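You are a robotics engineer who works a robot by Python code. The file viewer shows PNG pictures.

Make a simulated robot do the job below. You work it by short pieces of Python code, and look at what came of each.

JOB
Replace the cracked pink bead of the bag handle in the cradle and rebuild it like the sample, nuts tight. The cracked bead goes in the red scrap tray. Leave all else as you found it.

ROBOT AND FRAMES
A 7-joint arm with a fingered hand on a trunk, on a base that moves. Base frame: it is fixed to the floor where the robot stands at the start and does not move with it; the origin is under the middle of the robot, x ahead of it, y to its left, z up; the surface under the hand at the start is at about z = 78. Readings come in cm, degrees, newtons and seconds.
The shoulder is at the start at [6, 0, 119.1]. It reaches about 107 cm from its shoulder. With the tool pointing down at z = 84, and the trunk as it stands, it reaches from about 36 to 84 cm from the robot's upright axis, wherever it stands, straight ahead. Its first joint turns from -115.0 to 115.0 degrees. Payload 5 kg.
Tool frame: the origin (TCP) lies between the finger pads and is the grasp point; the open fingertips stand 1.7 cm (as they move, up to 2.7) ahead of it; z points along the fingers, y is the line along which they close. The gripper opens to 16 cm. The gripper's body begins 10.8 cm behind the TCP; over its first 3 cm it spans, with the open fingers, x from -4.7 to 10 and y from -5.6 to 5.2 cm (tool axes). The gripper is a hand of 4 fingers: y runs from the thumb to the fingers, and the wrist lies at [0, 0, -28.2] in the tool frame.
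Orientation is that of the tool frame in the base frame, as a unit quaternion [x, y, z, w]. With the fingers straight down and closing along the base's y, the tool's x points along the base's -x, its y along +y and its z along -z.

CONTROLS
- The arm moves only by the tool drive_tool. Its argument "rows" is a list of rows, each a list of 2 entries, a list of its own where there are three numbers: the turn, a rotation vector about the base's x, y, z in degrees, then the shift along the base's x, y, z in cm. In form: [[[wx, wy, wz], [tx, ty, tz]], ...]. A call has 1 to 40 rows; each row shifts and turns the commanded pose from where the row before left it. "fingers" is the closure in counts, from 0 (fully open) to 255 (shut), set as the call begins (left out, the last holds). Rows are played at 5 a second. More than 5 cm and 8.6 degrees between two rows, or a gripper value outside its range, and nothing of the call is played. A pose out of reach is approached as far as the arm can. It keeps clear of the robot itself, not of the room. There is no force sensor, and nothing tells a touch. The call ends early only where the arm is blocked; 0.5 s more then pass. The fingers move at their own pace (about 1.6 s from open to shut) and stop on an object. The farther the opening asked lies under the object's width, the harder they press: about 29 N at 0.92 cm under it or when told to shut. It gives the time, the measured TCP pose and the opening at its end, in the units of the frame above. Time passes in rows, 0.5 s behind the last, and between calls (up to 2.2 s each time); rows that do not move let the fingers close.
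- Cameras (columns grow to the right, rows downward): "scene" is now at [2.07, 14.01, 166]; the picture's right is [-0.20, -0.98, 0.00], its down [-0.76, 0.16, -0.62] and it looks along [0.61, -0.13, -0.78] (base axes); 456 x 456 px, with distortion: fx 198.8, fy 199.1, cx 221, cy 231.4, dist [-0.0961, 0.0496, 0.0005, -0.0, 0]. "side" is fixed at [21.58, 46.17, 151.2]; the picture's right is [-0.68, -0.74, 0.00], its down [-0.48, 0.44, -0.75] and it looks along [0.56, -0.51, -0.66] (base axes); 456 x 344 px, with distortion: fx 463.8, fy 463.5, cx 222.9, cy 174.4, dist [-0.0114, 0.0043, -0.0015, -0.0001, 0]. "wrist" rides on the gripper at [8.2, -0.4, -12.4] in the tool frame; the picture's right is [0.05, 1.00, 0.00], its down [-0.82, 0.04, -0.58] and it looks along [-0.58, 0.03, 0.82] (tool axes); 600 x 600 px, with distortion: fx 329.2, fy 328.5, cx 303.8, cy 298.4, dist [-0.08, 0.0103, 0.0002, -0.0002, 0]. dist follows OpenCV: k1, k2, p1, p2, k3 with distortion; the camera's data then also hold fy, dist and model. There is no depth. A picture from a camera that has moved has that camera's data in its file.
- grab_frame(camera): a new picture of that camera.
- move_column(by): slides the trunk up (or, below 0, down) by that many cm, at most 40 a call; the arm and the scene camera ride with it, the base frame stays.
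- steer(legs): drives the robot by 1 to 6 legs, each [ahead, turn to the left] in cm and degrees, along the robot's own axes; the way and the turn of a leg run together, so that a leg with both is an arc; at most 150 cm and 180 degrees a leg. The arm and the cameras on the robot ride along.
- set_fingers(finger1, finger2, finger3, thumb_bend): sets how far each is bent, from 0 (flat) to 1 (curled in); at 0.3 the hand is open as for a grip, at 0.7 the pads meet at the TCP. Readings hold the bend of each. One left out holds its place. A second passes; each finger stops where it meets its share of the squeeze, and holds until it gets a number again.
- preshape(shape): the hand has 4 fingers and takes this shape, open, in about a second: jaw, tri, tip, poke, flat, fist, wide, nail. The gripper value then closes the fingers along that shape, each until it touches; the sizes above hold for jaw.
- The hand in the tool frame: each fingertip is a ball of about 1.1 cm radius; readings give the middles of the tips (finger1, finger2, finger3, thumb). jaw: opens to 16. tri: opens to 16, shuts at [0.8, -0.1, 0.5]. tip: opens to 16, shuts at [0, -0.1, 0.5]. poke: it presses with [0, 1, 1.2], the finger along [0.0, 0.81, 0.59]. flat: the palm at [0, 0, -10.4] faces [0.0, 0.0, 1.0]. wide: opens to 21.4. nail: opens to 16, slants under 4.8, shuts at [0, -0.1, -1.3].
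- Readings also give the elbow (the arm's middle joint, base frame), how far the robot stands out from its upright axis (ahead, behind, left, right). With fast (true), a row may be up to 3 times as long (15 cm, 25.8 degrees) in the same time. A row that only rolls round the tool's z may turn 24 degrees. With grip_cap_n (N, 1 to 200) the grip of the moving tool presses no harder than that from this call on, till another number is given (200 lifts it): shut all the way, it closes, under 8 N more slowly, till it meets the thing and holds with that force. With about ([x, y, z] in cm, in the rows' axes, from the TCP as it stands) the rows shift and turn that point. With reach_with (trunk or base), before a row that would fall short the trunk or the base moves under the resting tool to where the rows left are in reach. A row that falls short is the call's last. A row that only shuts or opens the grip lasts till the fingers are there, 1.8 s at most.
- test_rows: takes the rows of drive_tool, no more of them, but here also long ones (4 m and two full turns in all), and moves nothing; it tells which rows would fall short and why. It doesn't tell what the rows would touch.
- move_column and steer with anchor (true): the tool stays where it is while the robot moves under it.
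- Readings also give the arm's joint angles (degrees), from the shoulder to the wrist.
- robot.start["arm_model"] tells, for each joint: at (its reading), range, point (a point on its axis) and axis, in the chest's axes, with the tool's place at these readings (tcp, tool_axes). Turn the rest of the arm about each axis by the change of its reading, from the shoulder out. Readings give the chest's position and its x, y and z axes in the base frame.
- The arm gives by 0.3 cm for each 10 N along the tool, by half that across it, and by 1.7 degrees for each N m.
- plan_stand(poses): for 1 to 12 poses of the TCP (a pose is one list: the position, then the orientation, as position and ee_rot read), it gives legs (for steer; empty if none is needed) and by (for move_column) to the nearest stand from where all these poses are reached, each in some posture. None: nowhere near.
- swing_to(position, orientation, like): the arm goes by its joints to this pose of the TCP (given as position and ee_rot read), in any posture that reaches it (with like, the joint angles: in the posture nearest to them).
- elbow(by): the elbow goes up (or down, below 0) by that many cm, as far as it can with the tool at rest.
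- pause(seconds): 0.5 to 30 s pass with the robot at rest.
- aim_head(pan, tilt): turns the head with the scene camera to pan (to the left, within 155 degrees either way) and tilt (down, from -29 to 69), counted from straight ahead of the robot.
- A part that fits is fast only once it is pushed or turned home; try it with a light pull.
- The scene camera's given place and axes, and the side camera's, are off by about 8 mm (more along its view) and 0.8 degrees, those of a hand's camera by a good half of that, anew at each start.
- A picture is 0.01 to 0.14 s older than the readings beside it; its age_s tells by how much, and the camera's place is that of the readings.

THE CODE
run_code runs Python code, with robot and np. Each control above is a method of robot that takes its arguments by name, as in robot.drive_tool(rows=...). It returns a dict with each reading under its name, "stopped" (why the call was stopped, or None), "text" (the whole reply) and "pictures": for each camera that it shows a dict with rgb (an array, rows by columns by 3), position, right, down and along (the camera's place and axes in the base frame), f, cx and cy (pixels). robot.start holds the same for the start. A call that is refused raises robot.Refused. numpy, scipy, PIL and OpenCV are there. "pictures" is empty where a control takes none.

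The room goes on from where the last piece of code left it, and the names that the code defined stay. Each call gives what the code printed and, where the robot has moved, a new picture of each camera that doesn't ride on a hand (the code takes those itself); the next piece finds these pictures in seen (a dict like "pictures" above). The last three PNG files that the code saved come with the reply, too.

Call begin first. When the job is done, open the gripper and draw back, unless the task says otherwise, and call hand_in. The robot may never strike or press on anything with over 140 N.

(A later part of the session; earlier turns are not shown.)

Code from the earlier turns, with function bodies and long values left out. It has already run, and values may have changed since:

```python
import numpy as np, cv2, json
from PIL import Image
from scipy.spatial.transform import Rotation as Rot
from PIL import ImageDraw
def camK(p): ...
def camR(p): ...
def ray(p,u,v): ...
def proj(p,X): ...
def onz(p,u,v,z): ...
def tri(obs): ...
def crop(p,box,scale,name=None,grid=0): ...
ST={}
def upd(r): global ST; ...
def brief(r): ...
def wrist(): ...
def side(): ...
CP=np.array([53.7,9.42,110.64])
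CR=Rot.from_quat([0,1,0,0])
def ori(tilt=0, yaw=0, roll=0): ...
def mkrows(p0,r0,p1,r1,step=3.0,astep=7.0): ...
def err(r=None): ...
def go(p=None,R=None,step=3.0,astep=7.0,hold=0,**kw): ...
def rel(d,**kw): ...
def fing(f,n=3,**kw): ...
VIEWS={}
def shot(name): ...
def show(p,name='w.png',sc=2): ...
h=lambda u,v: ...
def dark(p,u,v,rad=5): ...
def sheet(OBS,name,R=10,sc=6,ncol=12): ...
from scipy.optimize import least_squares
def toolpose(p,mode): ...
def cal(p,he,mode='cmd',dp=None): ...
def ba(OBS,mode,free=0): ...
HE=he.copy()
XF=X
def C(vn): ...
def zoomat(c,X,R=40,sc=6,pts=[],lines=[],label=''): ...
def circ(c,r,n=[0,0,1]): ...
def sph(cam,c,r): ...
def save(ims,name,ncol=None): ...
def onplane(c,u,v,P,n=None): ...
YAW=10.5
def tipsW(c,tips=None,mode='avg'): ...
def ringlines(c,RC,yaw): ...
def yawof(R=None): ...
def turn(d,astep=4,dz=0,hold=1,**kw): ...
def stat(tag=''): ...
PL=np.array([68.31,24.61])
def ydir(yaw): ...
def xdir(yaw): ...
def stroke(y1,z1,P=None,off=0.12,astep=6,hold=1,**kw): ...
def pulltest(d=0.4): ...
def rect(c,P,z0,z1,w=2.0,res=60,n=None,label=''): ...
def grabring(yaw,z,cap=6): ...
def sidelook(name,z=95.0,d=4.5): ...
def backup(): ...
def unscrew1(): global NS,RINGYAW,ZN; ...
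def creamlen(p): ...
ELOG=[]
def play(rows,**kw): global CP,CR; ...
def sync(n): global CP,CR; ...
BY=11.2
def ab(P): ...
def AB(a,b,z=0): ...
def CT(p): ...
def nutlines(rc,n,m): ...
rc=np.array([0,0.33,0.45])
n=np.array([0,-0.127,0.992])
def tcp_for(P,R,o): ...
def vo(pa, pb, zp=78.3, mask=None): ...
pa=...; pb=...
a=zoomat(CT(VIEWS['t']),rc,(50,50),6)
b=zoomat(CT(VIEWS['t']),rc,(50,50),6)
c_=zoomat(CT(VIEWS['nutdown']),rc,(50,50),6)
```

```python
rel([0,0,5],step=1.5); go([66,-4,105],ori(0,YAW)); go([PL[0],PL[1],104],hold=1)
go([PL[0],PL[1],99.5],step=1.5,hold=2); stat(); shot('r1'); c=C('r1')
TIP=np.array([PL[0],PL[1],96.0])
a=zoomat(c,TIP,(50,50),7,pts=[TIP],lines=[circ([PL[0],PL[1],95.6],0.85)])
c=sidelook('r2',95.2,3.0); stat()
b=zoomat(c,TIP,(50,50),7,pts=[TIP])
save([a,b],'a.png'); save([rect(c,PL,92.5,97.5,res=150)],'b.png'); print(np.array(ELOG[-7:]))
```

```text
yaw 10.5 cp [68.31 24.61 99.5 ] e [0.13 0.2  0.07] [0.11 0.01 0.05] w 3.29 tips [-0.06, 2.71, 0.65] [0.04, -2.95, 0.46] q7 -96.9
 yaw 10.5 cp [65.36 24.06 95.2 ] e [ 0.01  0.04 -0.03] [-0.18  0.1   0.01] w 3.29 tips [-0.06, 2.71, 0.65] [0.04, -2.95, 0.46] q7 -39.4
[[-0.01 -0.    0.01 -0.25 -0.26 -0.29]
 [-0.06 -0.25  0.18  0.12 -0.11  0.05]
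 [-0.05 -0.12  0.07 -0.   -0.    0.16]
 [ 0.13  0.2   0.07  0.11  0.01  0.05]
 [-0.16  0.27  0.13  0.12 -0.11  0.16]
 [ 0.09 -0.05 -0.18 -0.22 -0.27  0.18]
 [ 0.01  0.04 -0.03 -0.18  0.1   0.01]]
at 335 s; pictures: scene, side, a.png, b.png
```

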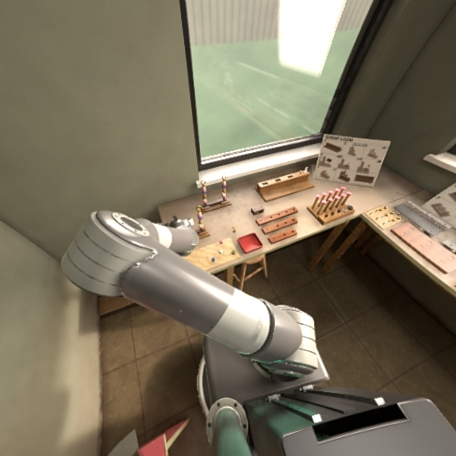

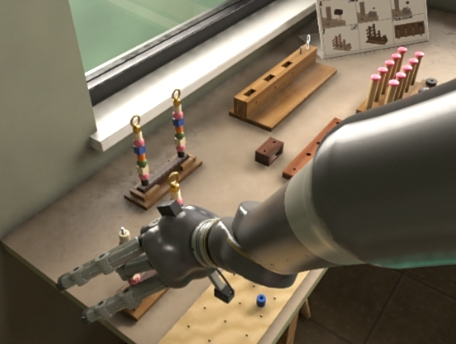

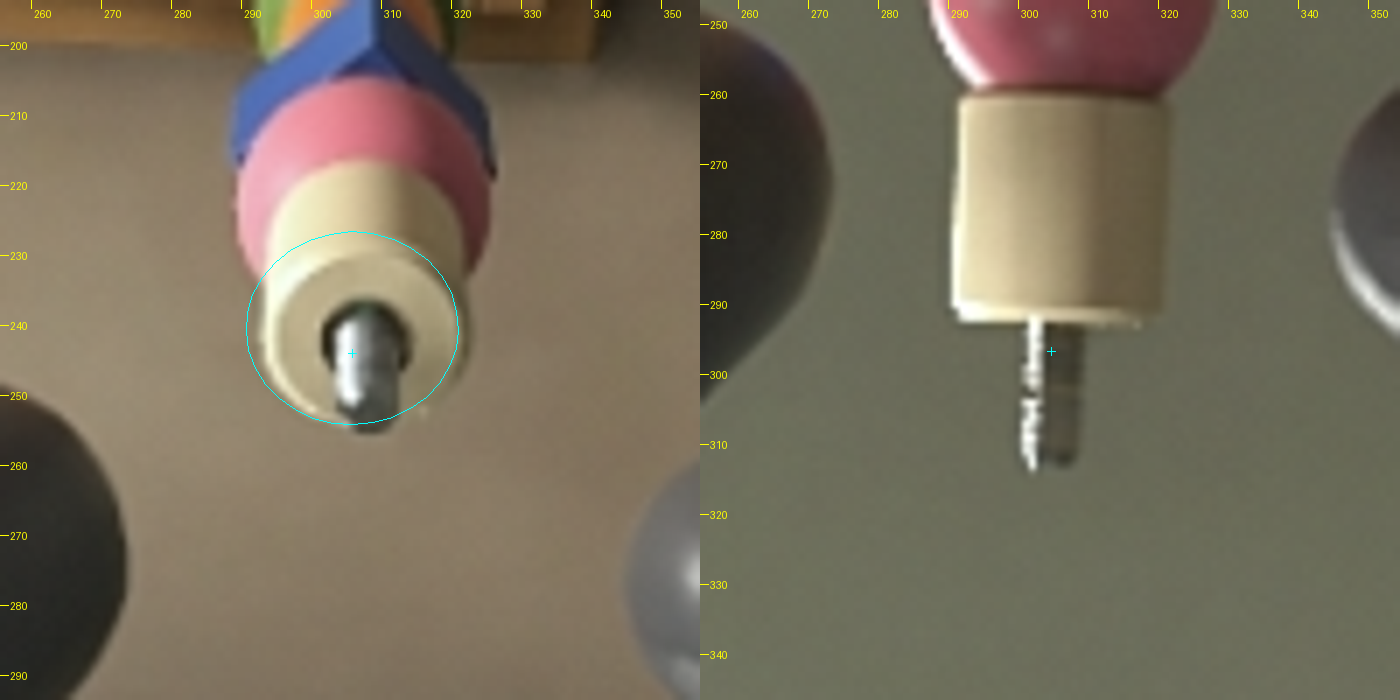

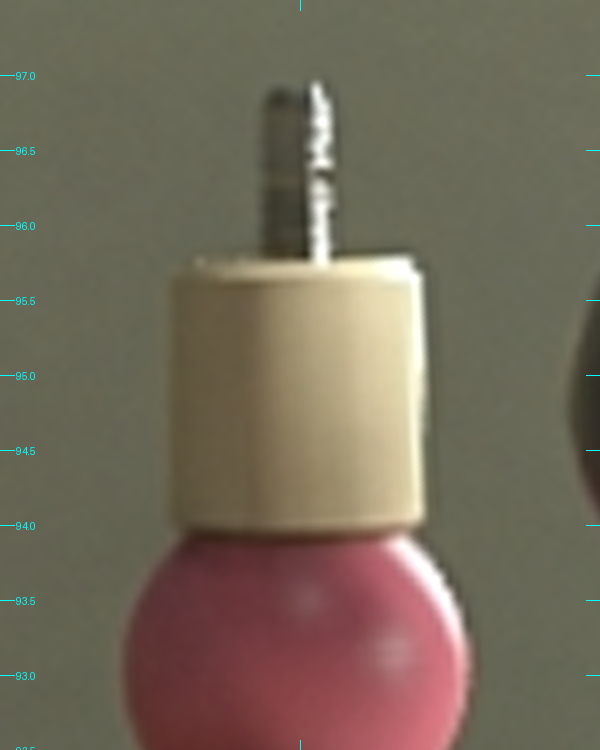

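```python
def fcount(w): return int(round(255-w*255/16))
PY=0.08
def beadlines(kind,o,R=None,cam=None,yaw=0):
    # o: centre of the bead's top face in the tool frame; R: rotation bead->tool (bead z points down)
    R=R or Rot.identity(); o=np.array(o,float); n=R.apply([0,0,1]); L=[circ(o,0.34,n)]
    if kind=='cyl': L+=[circ(o,0.85,n),circ(o+1.8*n,0.85,n)]
    if kind=='ball': L+=[circ(o,0.72,n),sph(cam,o+0.9*n,1.15)]
    if kind=='cube':
        sq=R.apply(Rot.from_euler('z',yaw,degrees=True).apply(np.array([[1,1,0],[1,-1,0],[-1,-1,0],[-1,1,0],[1,1,0]])*0.9))
        L+=[o+sq,o+sq+1.8*n]
    return L
def beadview(kind,o=(0,PY,0),R=None,sc=6,Rr=50,name='t',label=''):
    p=shot(name); ct=CT(p)
    return zoomat(ct,[0,0,0.5],(Rr,Rr),sc,pts=[o],lines=beadlines(kind,o,R,ct) if kind else [],label=label)
backup(); fing(fcount(2.9),n=2,grip_cap_n=5)
P=np.array([PL[0],PL[1],0])+[0.03,0.0,0]
go(P+[0,0,99],step=2); go(P+[0,0,95.7],step=1.2,hold=2); stat()
save([beadview('cyl',sc=8)],'a.png')
```

```text
yaw 10.5 cp [68.34 24.61 95.7 ] e [0.01 0.03 0.05] [-0.13  0.1   0.17] w 2.93 tips [0.01, 2.54, 0.58] [0.05, -2.7, 0.47] q7 -93.7
at 341 s; pictures: scene, side, a.png
```

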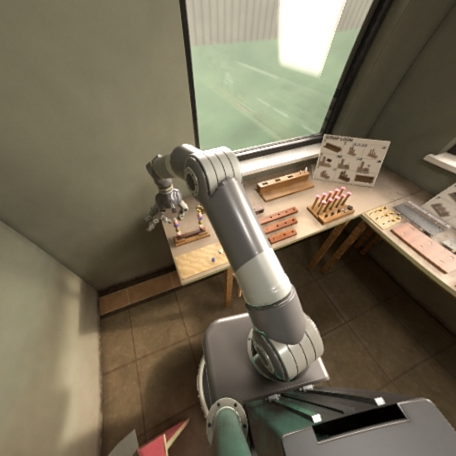

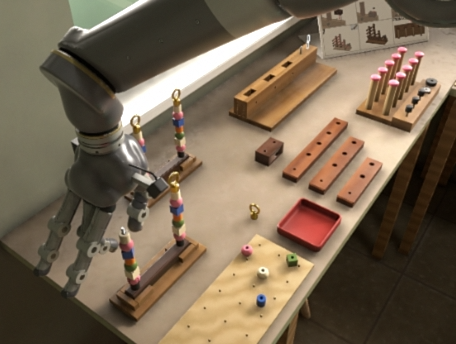

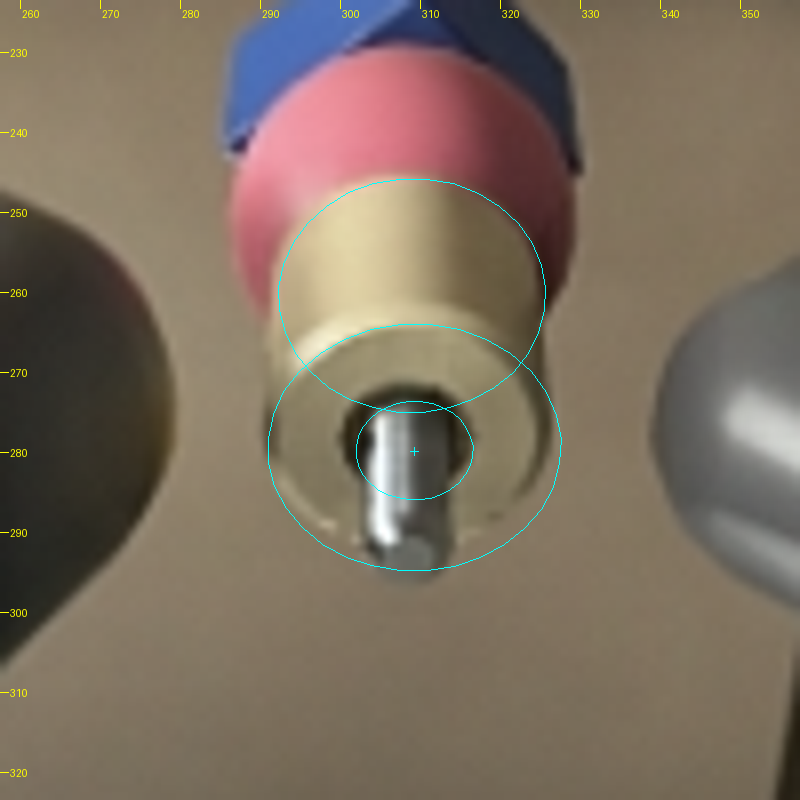

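```python
rel([-0.03,0,0]); fing(fcount(1.0),n=6,grip_cap_n=5); stat(); print(ST['fingertips'])
ims=[beadview('cyl')]
rel([0,0,0.7],step=0.35,hold=1); ims.append(beadview('cyl'))
rel([0,0,1.5],step=0.5,hold=1); ims.append(beadview('cyl',name='g7')); stat()
save(ims,'a.png')
```

```text
yaw 10.5 cp [68.31 24.61 95.7 ] e [ 0.04 -0.    0.06] [-0.13  0.1   0.17] w 1.58 tips [-0.04, 1.67, 0.58] [0.03, -1.93, 0.43] q7 -93.7
[[2.98, 10.21, 0.07], [-0.04, 1.67, 0.58], [-3.04, 10.01, 0.19], [0.03, -1.93, 0.43]]
 yaw 10.5 cp [68.31 24.61 97.9 ] e [-0.05  0.11  0.06] [-0.13  0.1   0.17] w 1.54 tips [-0.04, 1.67, 0.58] [0.03, -1.93, 0.43] q7 -94.7
at 346 s; pictures: scene, side, a.png
```

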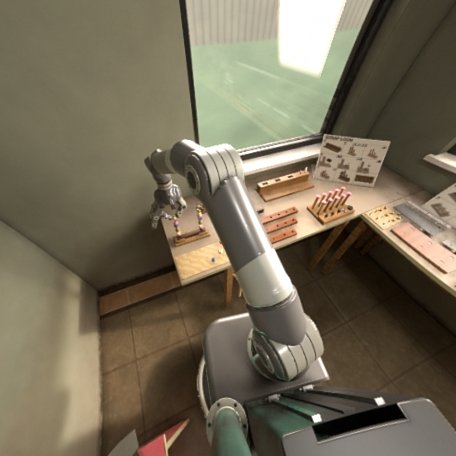

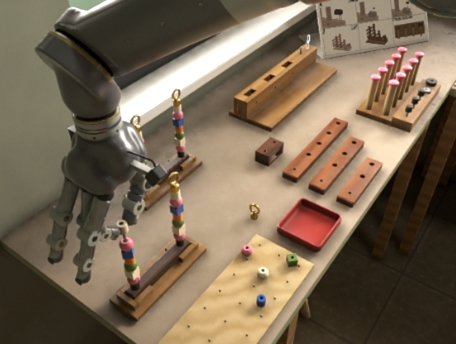

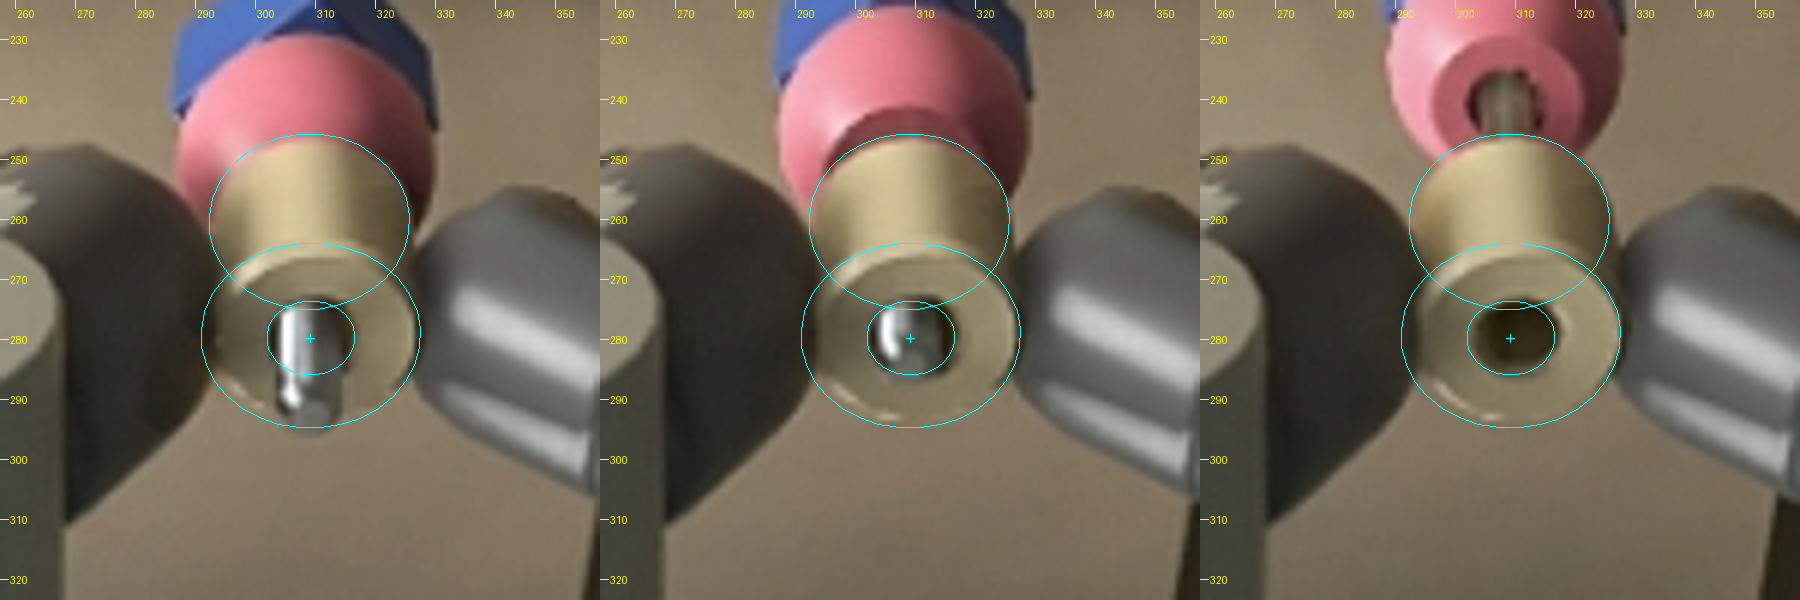

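```python
ZB=78.43
def hover(P,z,R,step=3): return go([P[0],P[1],z],R,step=step)
def setdown(P,ztcp,R,kind,o=(0,PY,0),Rb=None,press=0.08):
    go([P[0],P[1],ztcp+3],R,step=2.5); go([P[0],P[1],ztcp+0.5],step=0.9,hold=1); pa=shot('t')
    for dz in (0.25,0.0,-press):
        go([P[0],P[1],ztcp+dz],hold=1); pb=shot('t'); print(' z %.2f'%CP[2],'e',err()[0],'vo',vo(pa,pb)[:3]); pa=pb
    return beadview(kind,o,Rb)
PARK={}
rel([0,0,2.5],step=0.8)
P=AB(8.95,14.0); R=ori(0,BY)
go([62,22,102]); hover(P,95,R)
a=setdown(P,ZB+1.8,R,'cyl'); show(VIEWS['t'],'b.png',1.5)
save([a],'a.png')
```

```text
z 80.48 e [0.01 0.12 0.24] vo [ 0.03  0.02 -0.26]
 z 80.23 e [ 0.02 -0.01  0.28] vo [ 0.   -0.07 -0.15]
 z 80.15 e [ 0.03 -0.03  0.35] vo [ 0.    0.03 -0.02]
at 353 s; pictures: scene, side, b.png, a.png
```

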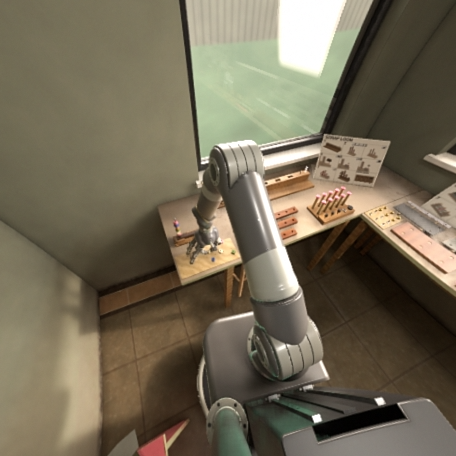

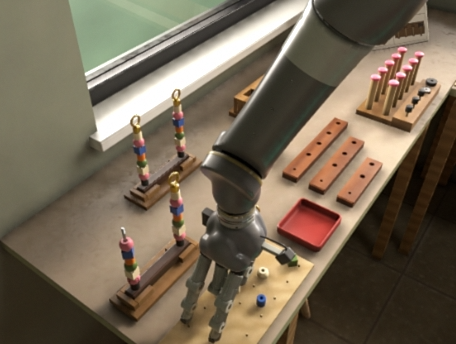

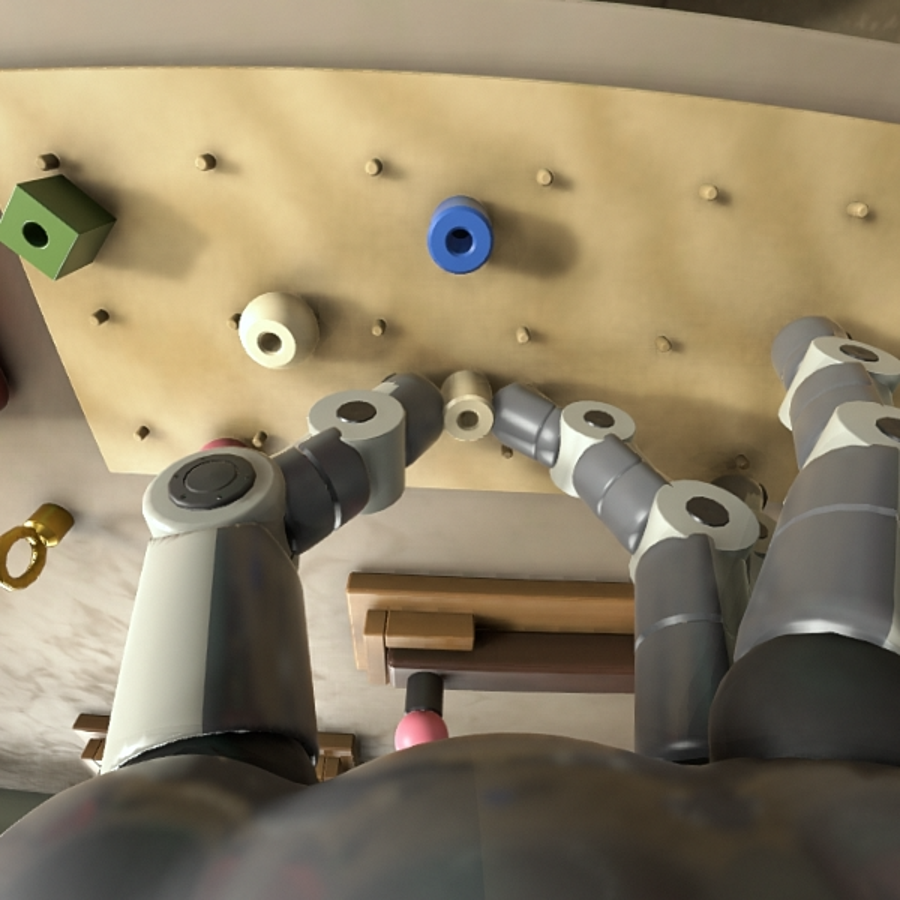

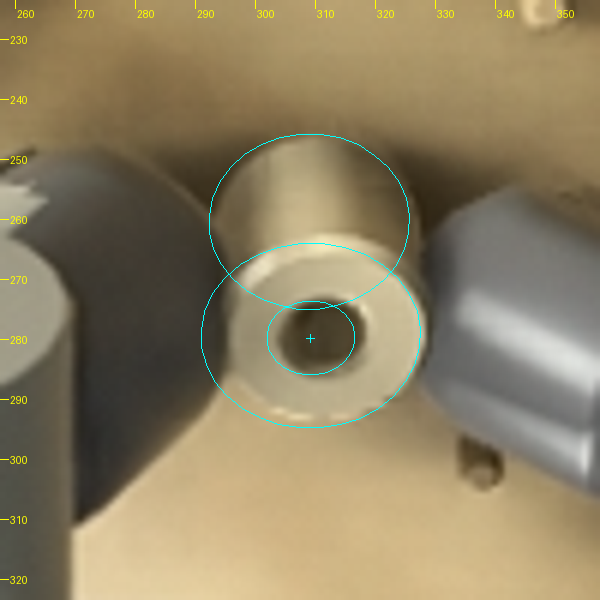

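```python
def locate(p,obs):
    c0=cal(p,HE,'avg'); X=np.array([o[0] for o in obs]); g=np.array([o[1] for o in obs])
    def res(x):
        return np.r_[(proj(cal(p,HE,'avg',x),X)-g).ravel()/0.4,x[:3]/0.3,x[3:]/0.1]
    s=least_squares(res,np.zeros(6)); t,Rt=toolpose(p,'avg'); return t+s.x[:3],s.x,s.fun[:2*len(obs)]*.4
p=VIEWS['t']
obs=[(XF['blue'],dark(p,306,160,12)),(XF['white'],dark(p,179,228,11)),(XF['green'],dark(p,23,156.5,12))]
print(obs, locate(p,obs), CP, ST['position'], ST['fingertips'])
crop(p,(460,170,600,370),5,'a.png',10); crop(side(),(160,250,290,344),8,'b.png')
```

```text
[(array([51.95,  9.28, 80.28]), (np.float64(305.3237340047239), np.float64(160.01542424793))), (array([55.92,  4.71, 80.27]), (np.float64(179.04119896290945), np.float64(227.93985951576798))), (array([54.21, -1.65, 80.29]), (np.float64(22.99223026108839), np.float64(155.95858760616545)))] (array([57.06, 10.68, 80.41]), array([-0.03, -0.06,  0.09, -0.01,  0.01, -0.  ]), array([-0.06,  0.09,  0.18, -0.15, -0.12,  0.04])) [57.07 10.75 80.15] [57.1, 10.72, 80.5] [[2.97, 9.94, 0.26], [-0.04, 1.67, 0.58], [-3.04, 10.01, 0.19], [-0.02, -1.82, 0.45]]
at 353 s; pictures: a.png, b.png
```

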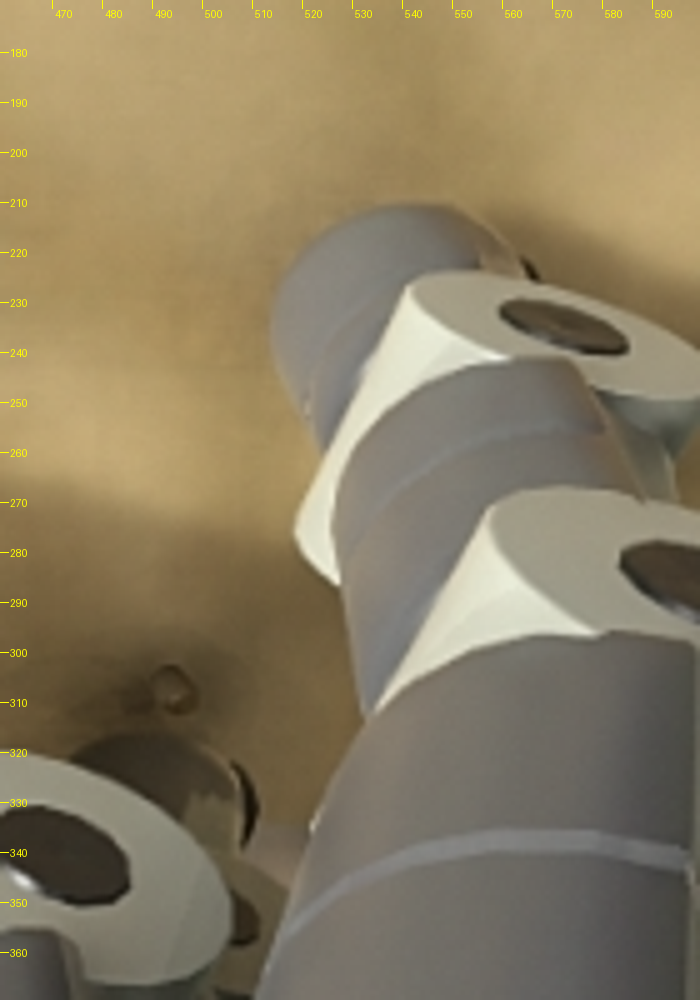

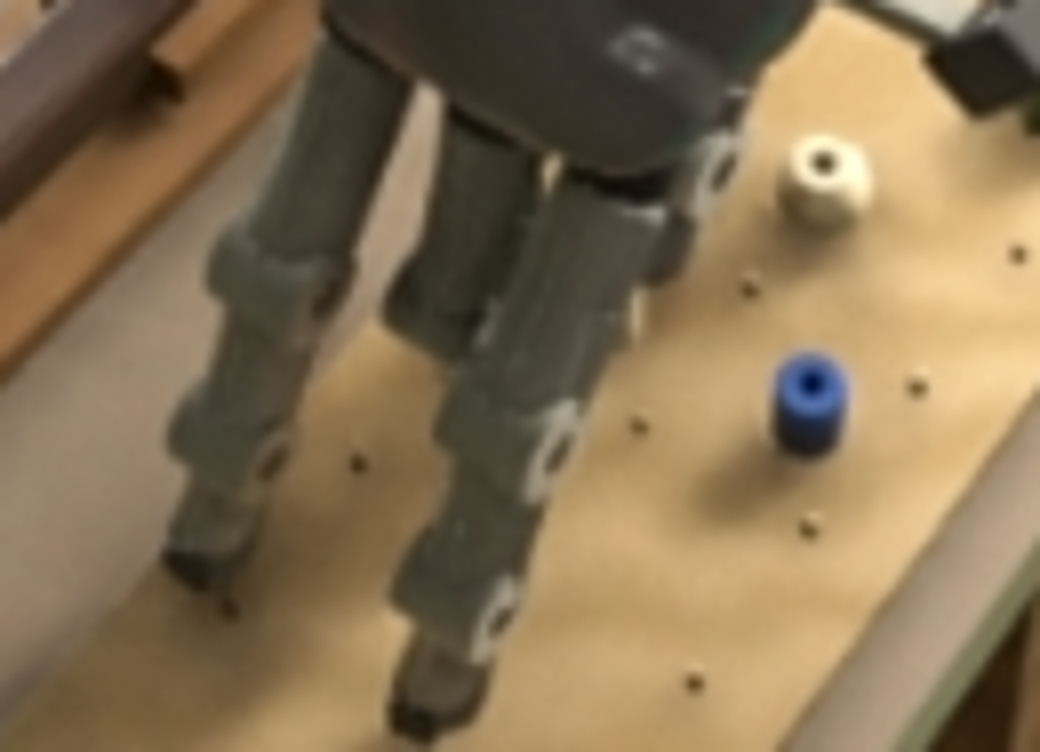

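```python
rel([0,0,0.1],hold=1); fing(fcount(2.8),n=4); a=beadview('cyl',name='park7')
PARK['cream_cyl']=(CP.copy(),CR)
rel([0,0,3],step=1); 
def topost(ztcp,R,w,P=None):
    P=PL if P is None else P
    go([CP[0],CP[1],max(CP[2],101.5)],step=4); go([P[0],P[1],101.5],R,fingers=fcount(w)); go([P[0],P[1],ztcp+2],step=2.5); go([P[0],P[1],ztcp],step=0.8,hold=2); stat()
topost(93.85,ori(0,YAW),3.4)
b=beadview('ball'); save([a,b],'a.png')
```

```text
yaw 10.5 cp [68.31 24.61 93.85] e [ 0.   -0.03 -0.04] [-0.   -0.    0.17] w 3.41 tips [-0.07, 2.68, 0.55] [0.0, -3.03, 0.43] q7 -92.7
at 362 s; pictures: scene, side, a.png
```

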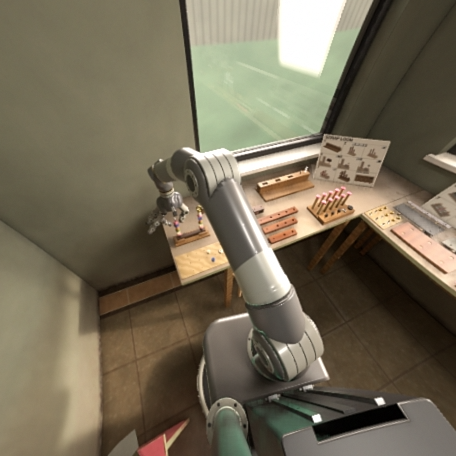

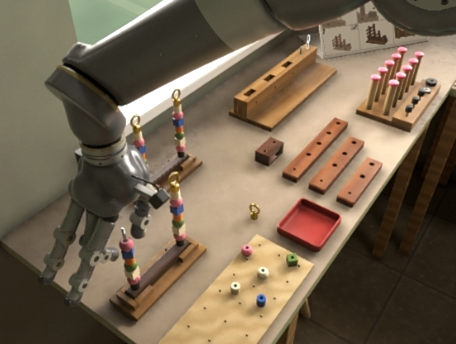

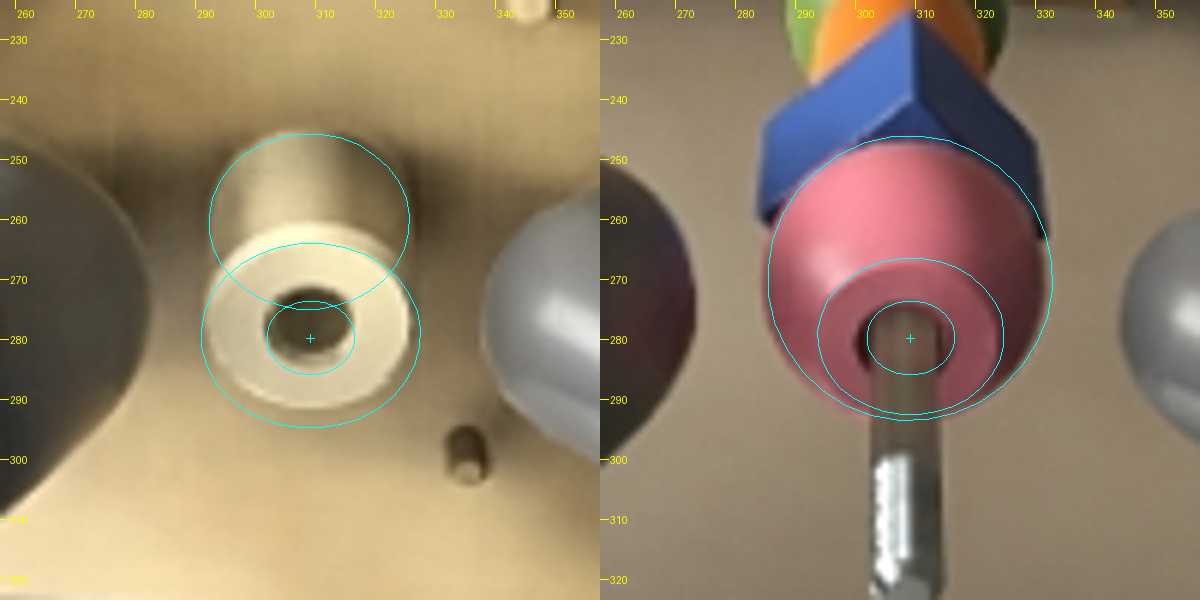

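```python
def gripup(kind,width,o=(0,PY,0),Rb=None,name='g'):
    fing(fcount(width-0.7),n=6,grip_cap_n=5); stat()
    ims=[beadview(kind,o,Rb)]
    rel([0,0,0.8],step=0.4,hold=1); ims.append(beadview(kind,o,Rb))
    return ims
def slideoff(kind,o=(0,PY,0),Rb=None,name='g'):
    go([CP[0],CP[1],99.6],step=0.5,hold=1); stat(); return beadview(kind,o,Rb,name=name)
ims=gripup('ball',2.3); ims.append(slideoff('ball',name='g6')); save(ims,'a.png')
```

```text
yaw 10.5 cp [68.31 24.61 93.85] e [ 0.01 -0.04 -0.03] [-0.   -0.    0.17] w 1.98 tips [-0.02, 2.03, 0.6] [-0.03, -2.27, 0.37] q7 -92.6
 yaw 10.5 cp [68.31 24.61 99.6 ] e [0.15 0.08 0.05] [-0.   -0.    0.17] w 1.94 tips [-0.02, 2.03, 0.6] [-0.03, -2.27, 0.37] q7 -95.4
at 367 s; pictures: scene, side, a.png
```

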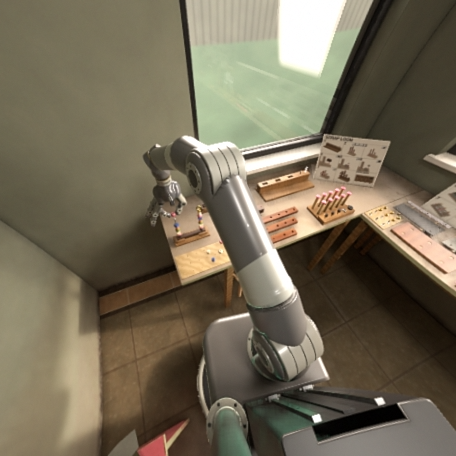

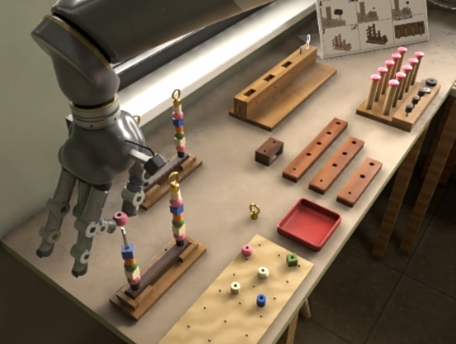

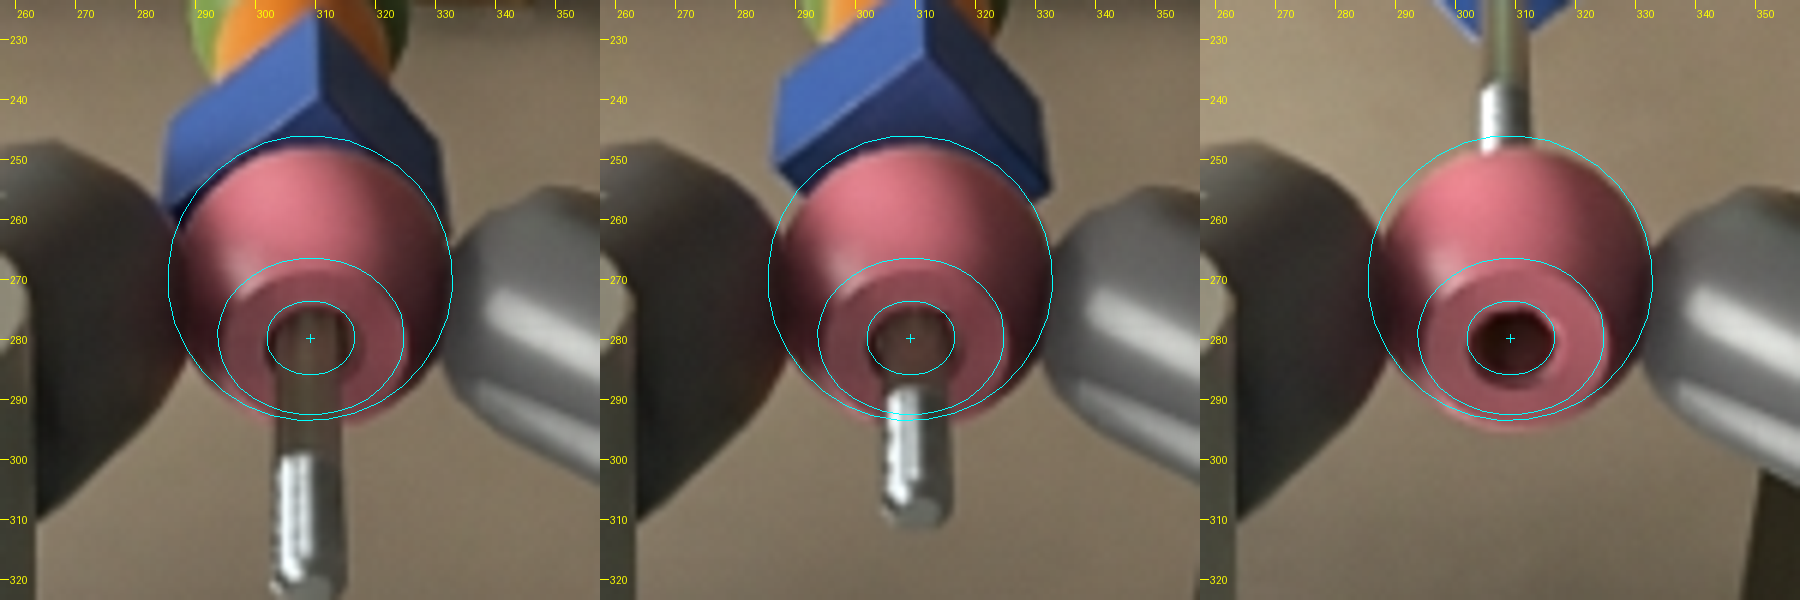

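```python
P=AB(4.45,19.3); R=ori(0,BY)
rel([0,0,1.5]); go([60,23,101.5]); hover(P,95,R)
a=setdown(P,80.2,R,'ball'); show(VIEWS['t'],'b.png',1.5)
p=VIEWS['t']; c=C('t'); obs=[(XF[k],dark(p,*proj(c,XF[k])[0],11)) for k in ['blue','white']]; print(locate(p,obs))
save([a],'a.png')
```

```text
z 80.45 e [ 0.1  -0.09  0.11] vo [ 0.22 -0.03 -0.05]
 z 80.20 e [ 0.11 -0.12  0.32] vo [ 0.03 -0.04 -0.03]
 z 80.12 e [ 0.11 -0.12  0.39] vo [-0.08 -0.    0.  ]
(array([51.55, 14.96, 80.52]), array([-0.14, -0.06,  0.21, -0.01, -0.  , -0.  ]), array([ 0.05, -0.03, -0.07,  0.03]))
at 374 s; pictures: scene, side, b.png, a.png
```

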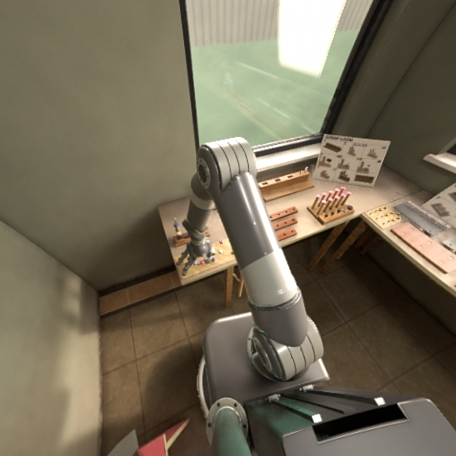

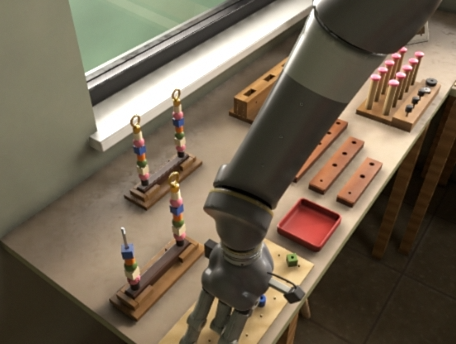

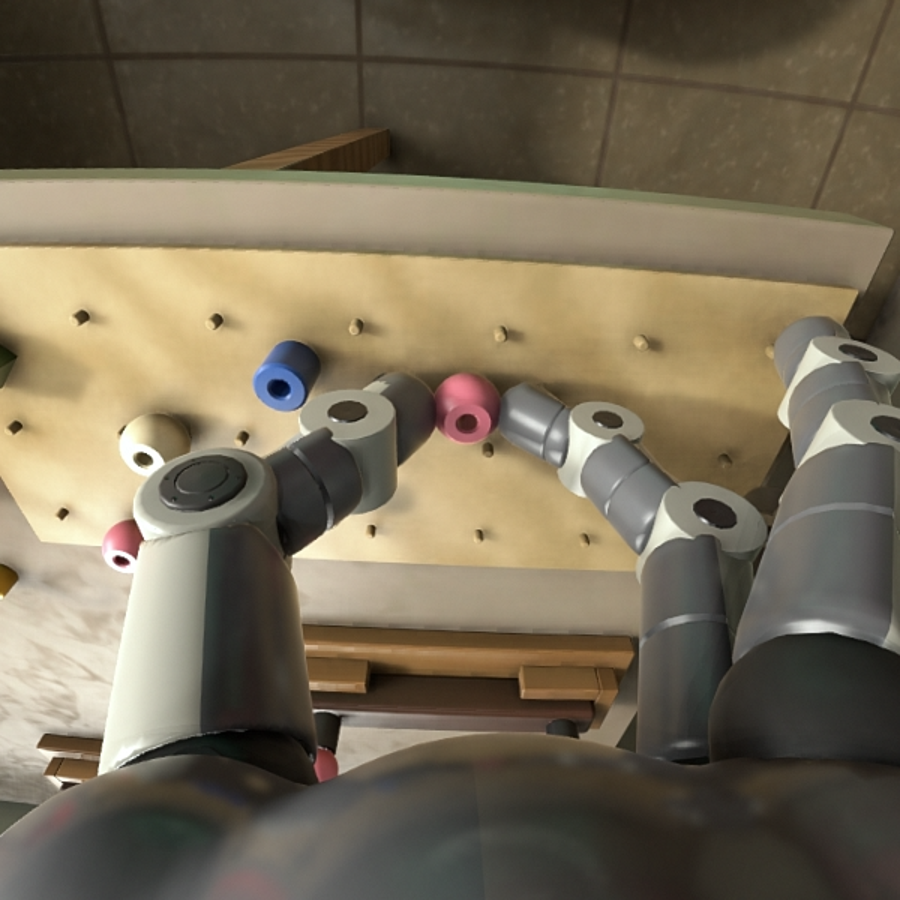

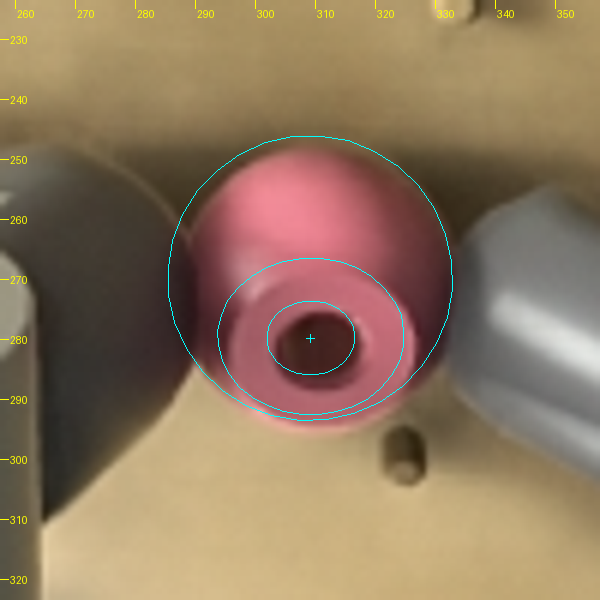

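```python
rel([0,0,0.25],hold=1); stat(); a=beadview('ball')
fing(fcount(1.6),n=3,grip_cap_n=1.5); b=beadview('ball')
fing(fcount(3.2),n=4); stat(); c_=beadview('ball',name='park6')
PARK['pink']=(CP.copy(),CR)
save([a,b,c_],'a.png')
```

```text
yaw 11.2 cp [51.63 15.08 80.37] e [ 0.12 -0.06  0.17] [-0.22 -0.14 -0.17] w 1.93 tips [-0.02, 2.03, 0.6] [0.01, -2.12, 0.39] q7 -78.6
 yaw 11.2 cp [51.63 15.08 80.37] e [-0.03  0.04  0.09] [-0.1  -0.13 -0.06] w 3.37 tips [0.03, 2.75, 0.53] [0.05, -2.82, 0.44] q7 -78.8
at 378 s; pictures: scene, side, a.png
```

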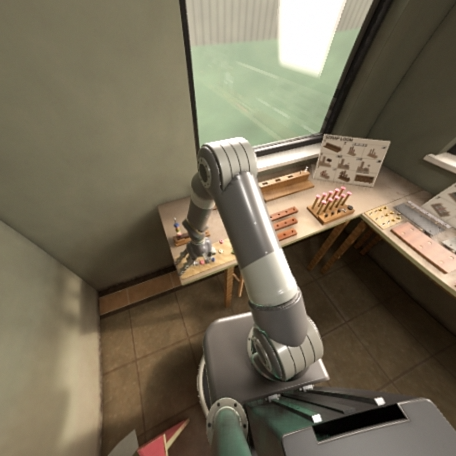

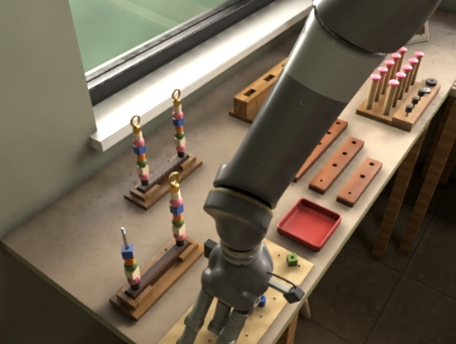

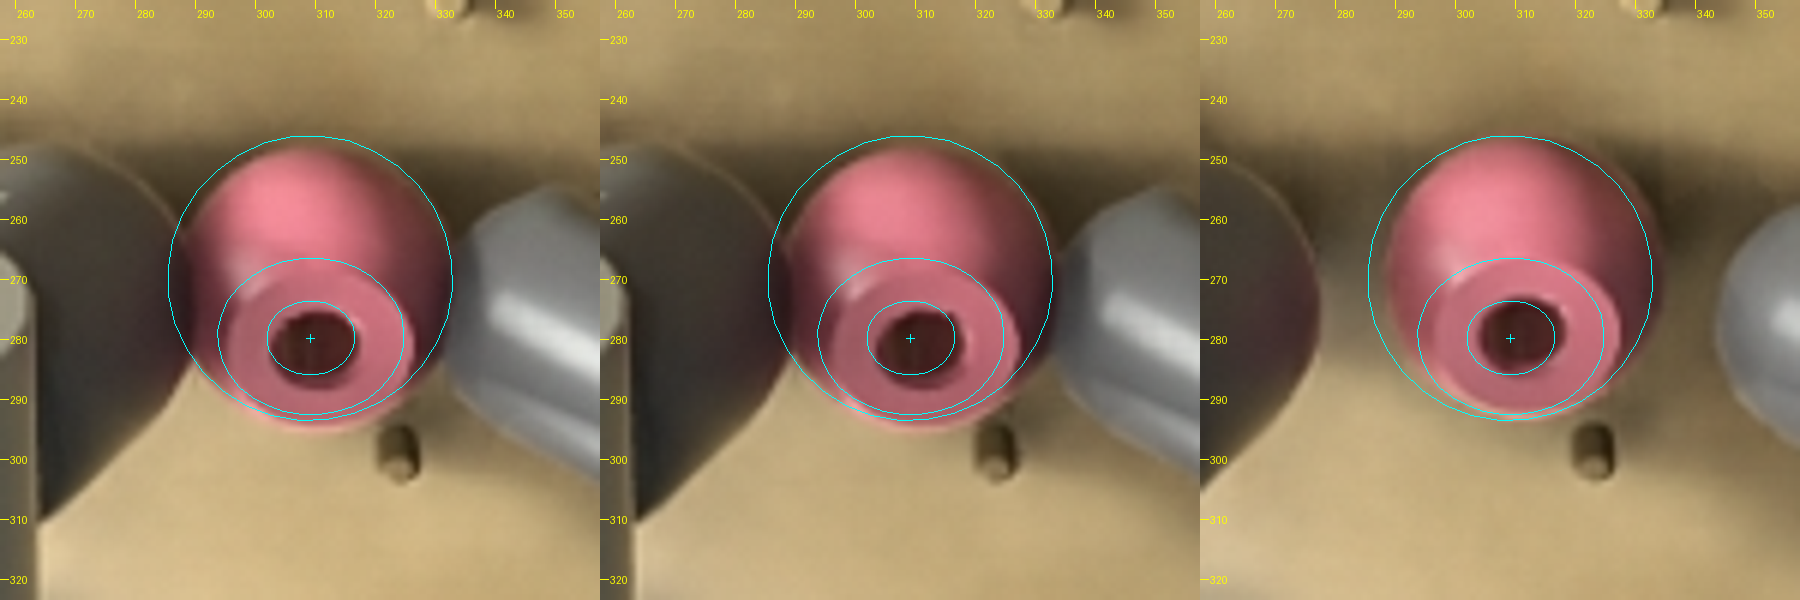

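```python
rel([0,0,3],step=1); go([CP[0],CP[1],101.5],step=4); go([PL[0],PL[1],101.5],ori(0,YAW)); go([PL[0],PL[1],96],step=2,hold=2); stat()
shot('q5'); c=C('q5')
def top(c,P,z,w=2.0,res=150,yaw=None,lines=[]):
    yaw=YAW if yaw is None else yaw
    s=np.arange(-w,w,1/res); S,T_=np.meshgrid(s,s)
    X=np.array([P[0],P[1],z])-S[...,None]*ydir(yaw)-T_[...,None]*xdir(yaw); uv=proj(c,X.reshape(-1,3)).reshape(*S.shape,2).astype(np.float32)
    im=Image.fromarray(cv2.remap(c['rgb'],uv[...,0],uv[...,1],cv2.INTER_CUBIC)); d=ImageDraw.Draw(im)
    m=w*res; d.line([m-6,m,m+6,m],fill='cyan'); d.line([m,m-6,m,m+6],fill='cyan')
    for L in lines:
        D=np.array(L)-np.array([P[0],P[1],z]); d.line([(m-q@ydir(yaw)*res,m-q@xdir(yaw)*res) for q in D],fill='cyan')
    return np.array(im)
def square(P,z,yaw,hw=0.9): return np.array([np.array([P[0],P[1],z])+a*hw*xdir(yaw)+b*hw*ydir(yaw) for a,b in [(1,1),(1,-1),(-1,-1),(-1,1),(1,1)]])
save([top(c,PL,92.12,lines=[square(PL,92.12,YAW+48)])],'a.png')
```

```text
yaw 10.5 cp [68.31 24.61 96.  ] e [ 0.1   0.03 -0.09] [-0.08 -0.36  0.06] w 3.19 tips [-0.03, 2.57, 0.64] [-0.06, -2.88, 0.39] q7 -92.4
at 383 s; pictures: scene, side, a.png
```

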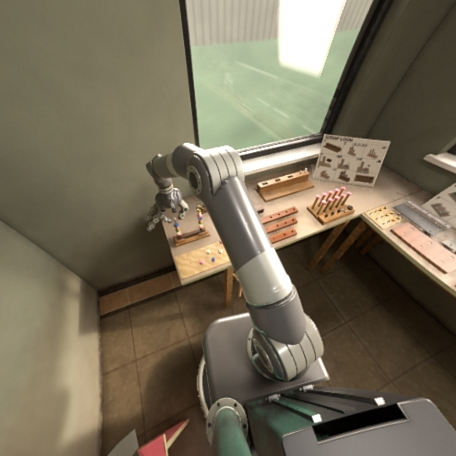

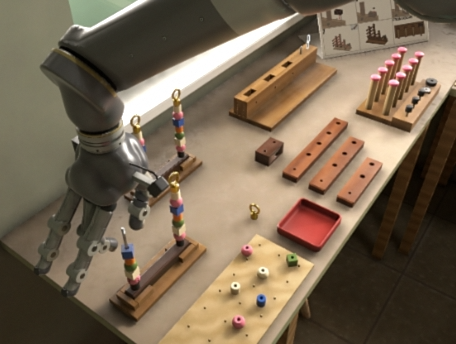

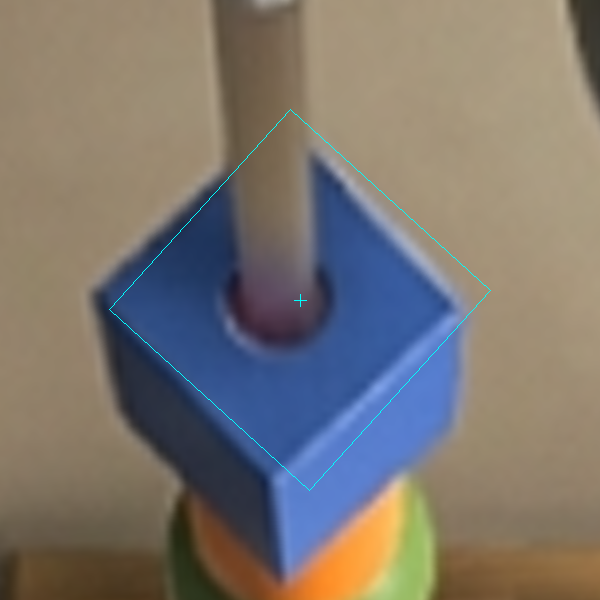

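```python
PL=np.array([68.30,24.72])
def pinchxy(P,yaw): return (np.array([P[0],P[1],0])-PY*ydir(yaw))[:2]
Pp=pinchxy(PL,52.5)
go([*Pp,96],ori(0,52.5),fingers=fcount(3.0)); go([*Pp,92.12],step=0.8,hold=2); stat()
save([beadview('cube',sc=8)],'a.png')
```

```text
yaw 52.5 cp [68.37 24.67 92.12] e [-0.07  0.11 -0.08] [ 0.   -0.    0.07] w 3.09 tips [-0.03, 2.57, 0.64] [-0.01, -2.76, 0.34] q7 -129.2
at 387 s; pictures: scene, side, a.png
```

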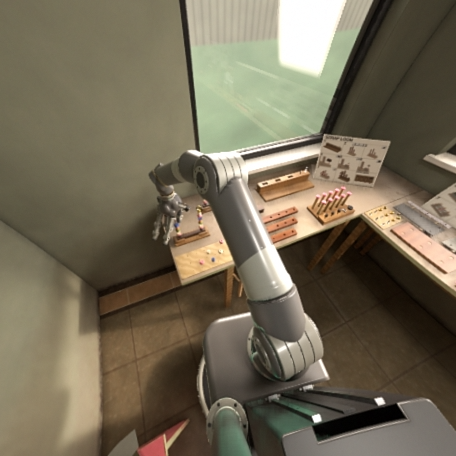

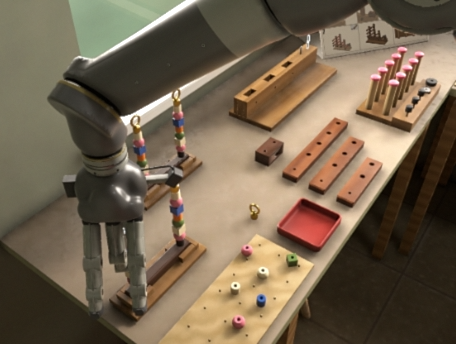

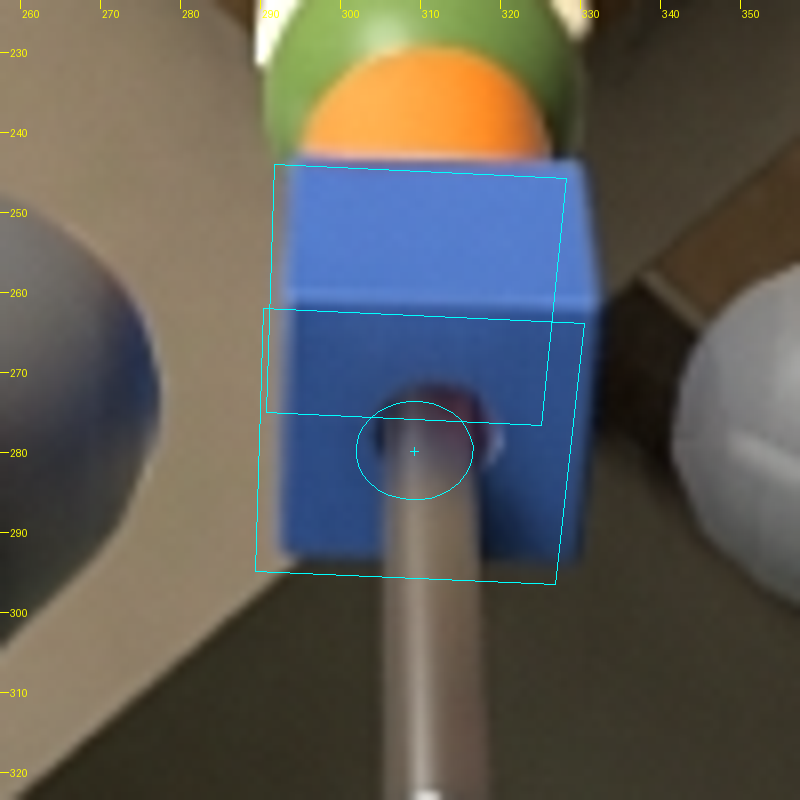

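```python
rel(0.08*ydir(52.5)-0.08*xdir(52.5),hold=1)
ims=gripup('cube',1.8); ims.append(slideoff('cube',name='g5')); save(ims,'a.png')
```

```text
yaw 52.5 cp [68.26 24.66 92.12] e [ 0.08  0.2  -0.04] [ 0.   -0.    0.07] w 1.53 tips [-0.03, 1.65, 0.65] [0.0, -2.04, 0.43] q7 -129.2
 yaw 52.5 cp [68.26 24.66 99.6 ] e [-0.04  0.03 -0.01] [ 0.   -0.    0.07] w 1.5 tips [-0.03, 1.65, 0.65] [0.0, -2.04, 0.43] q7 -132.9
at 393 s; pictures: scene, side, a.png
```

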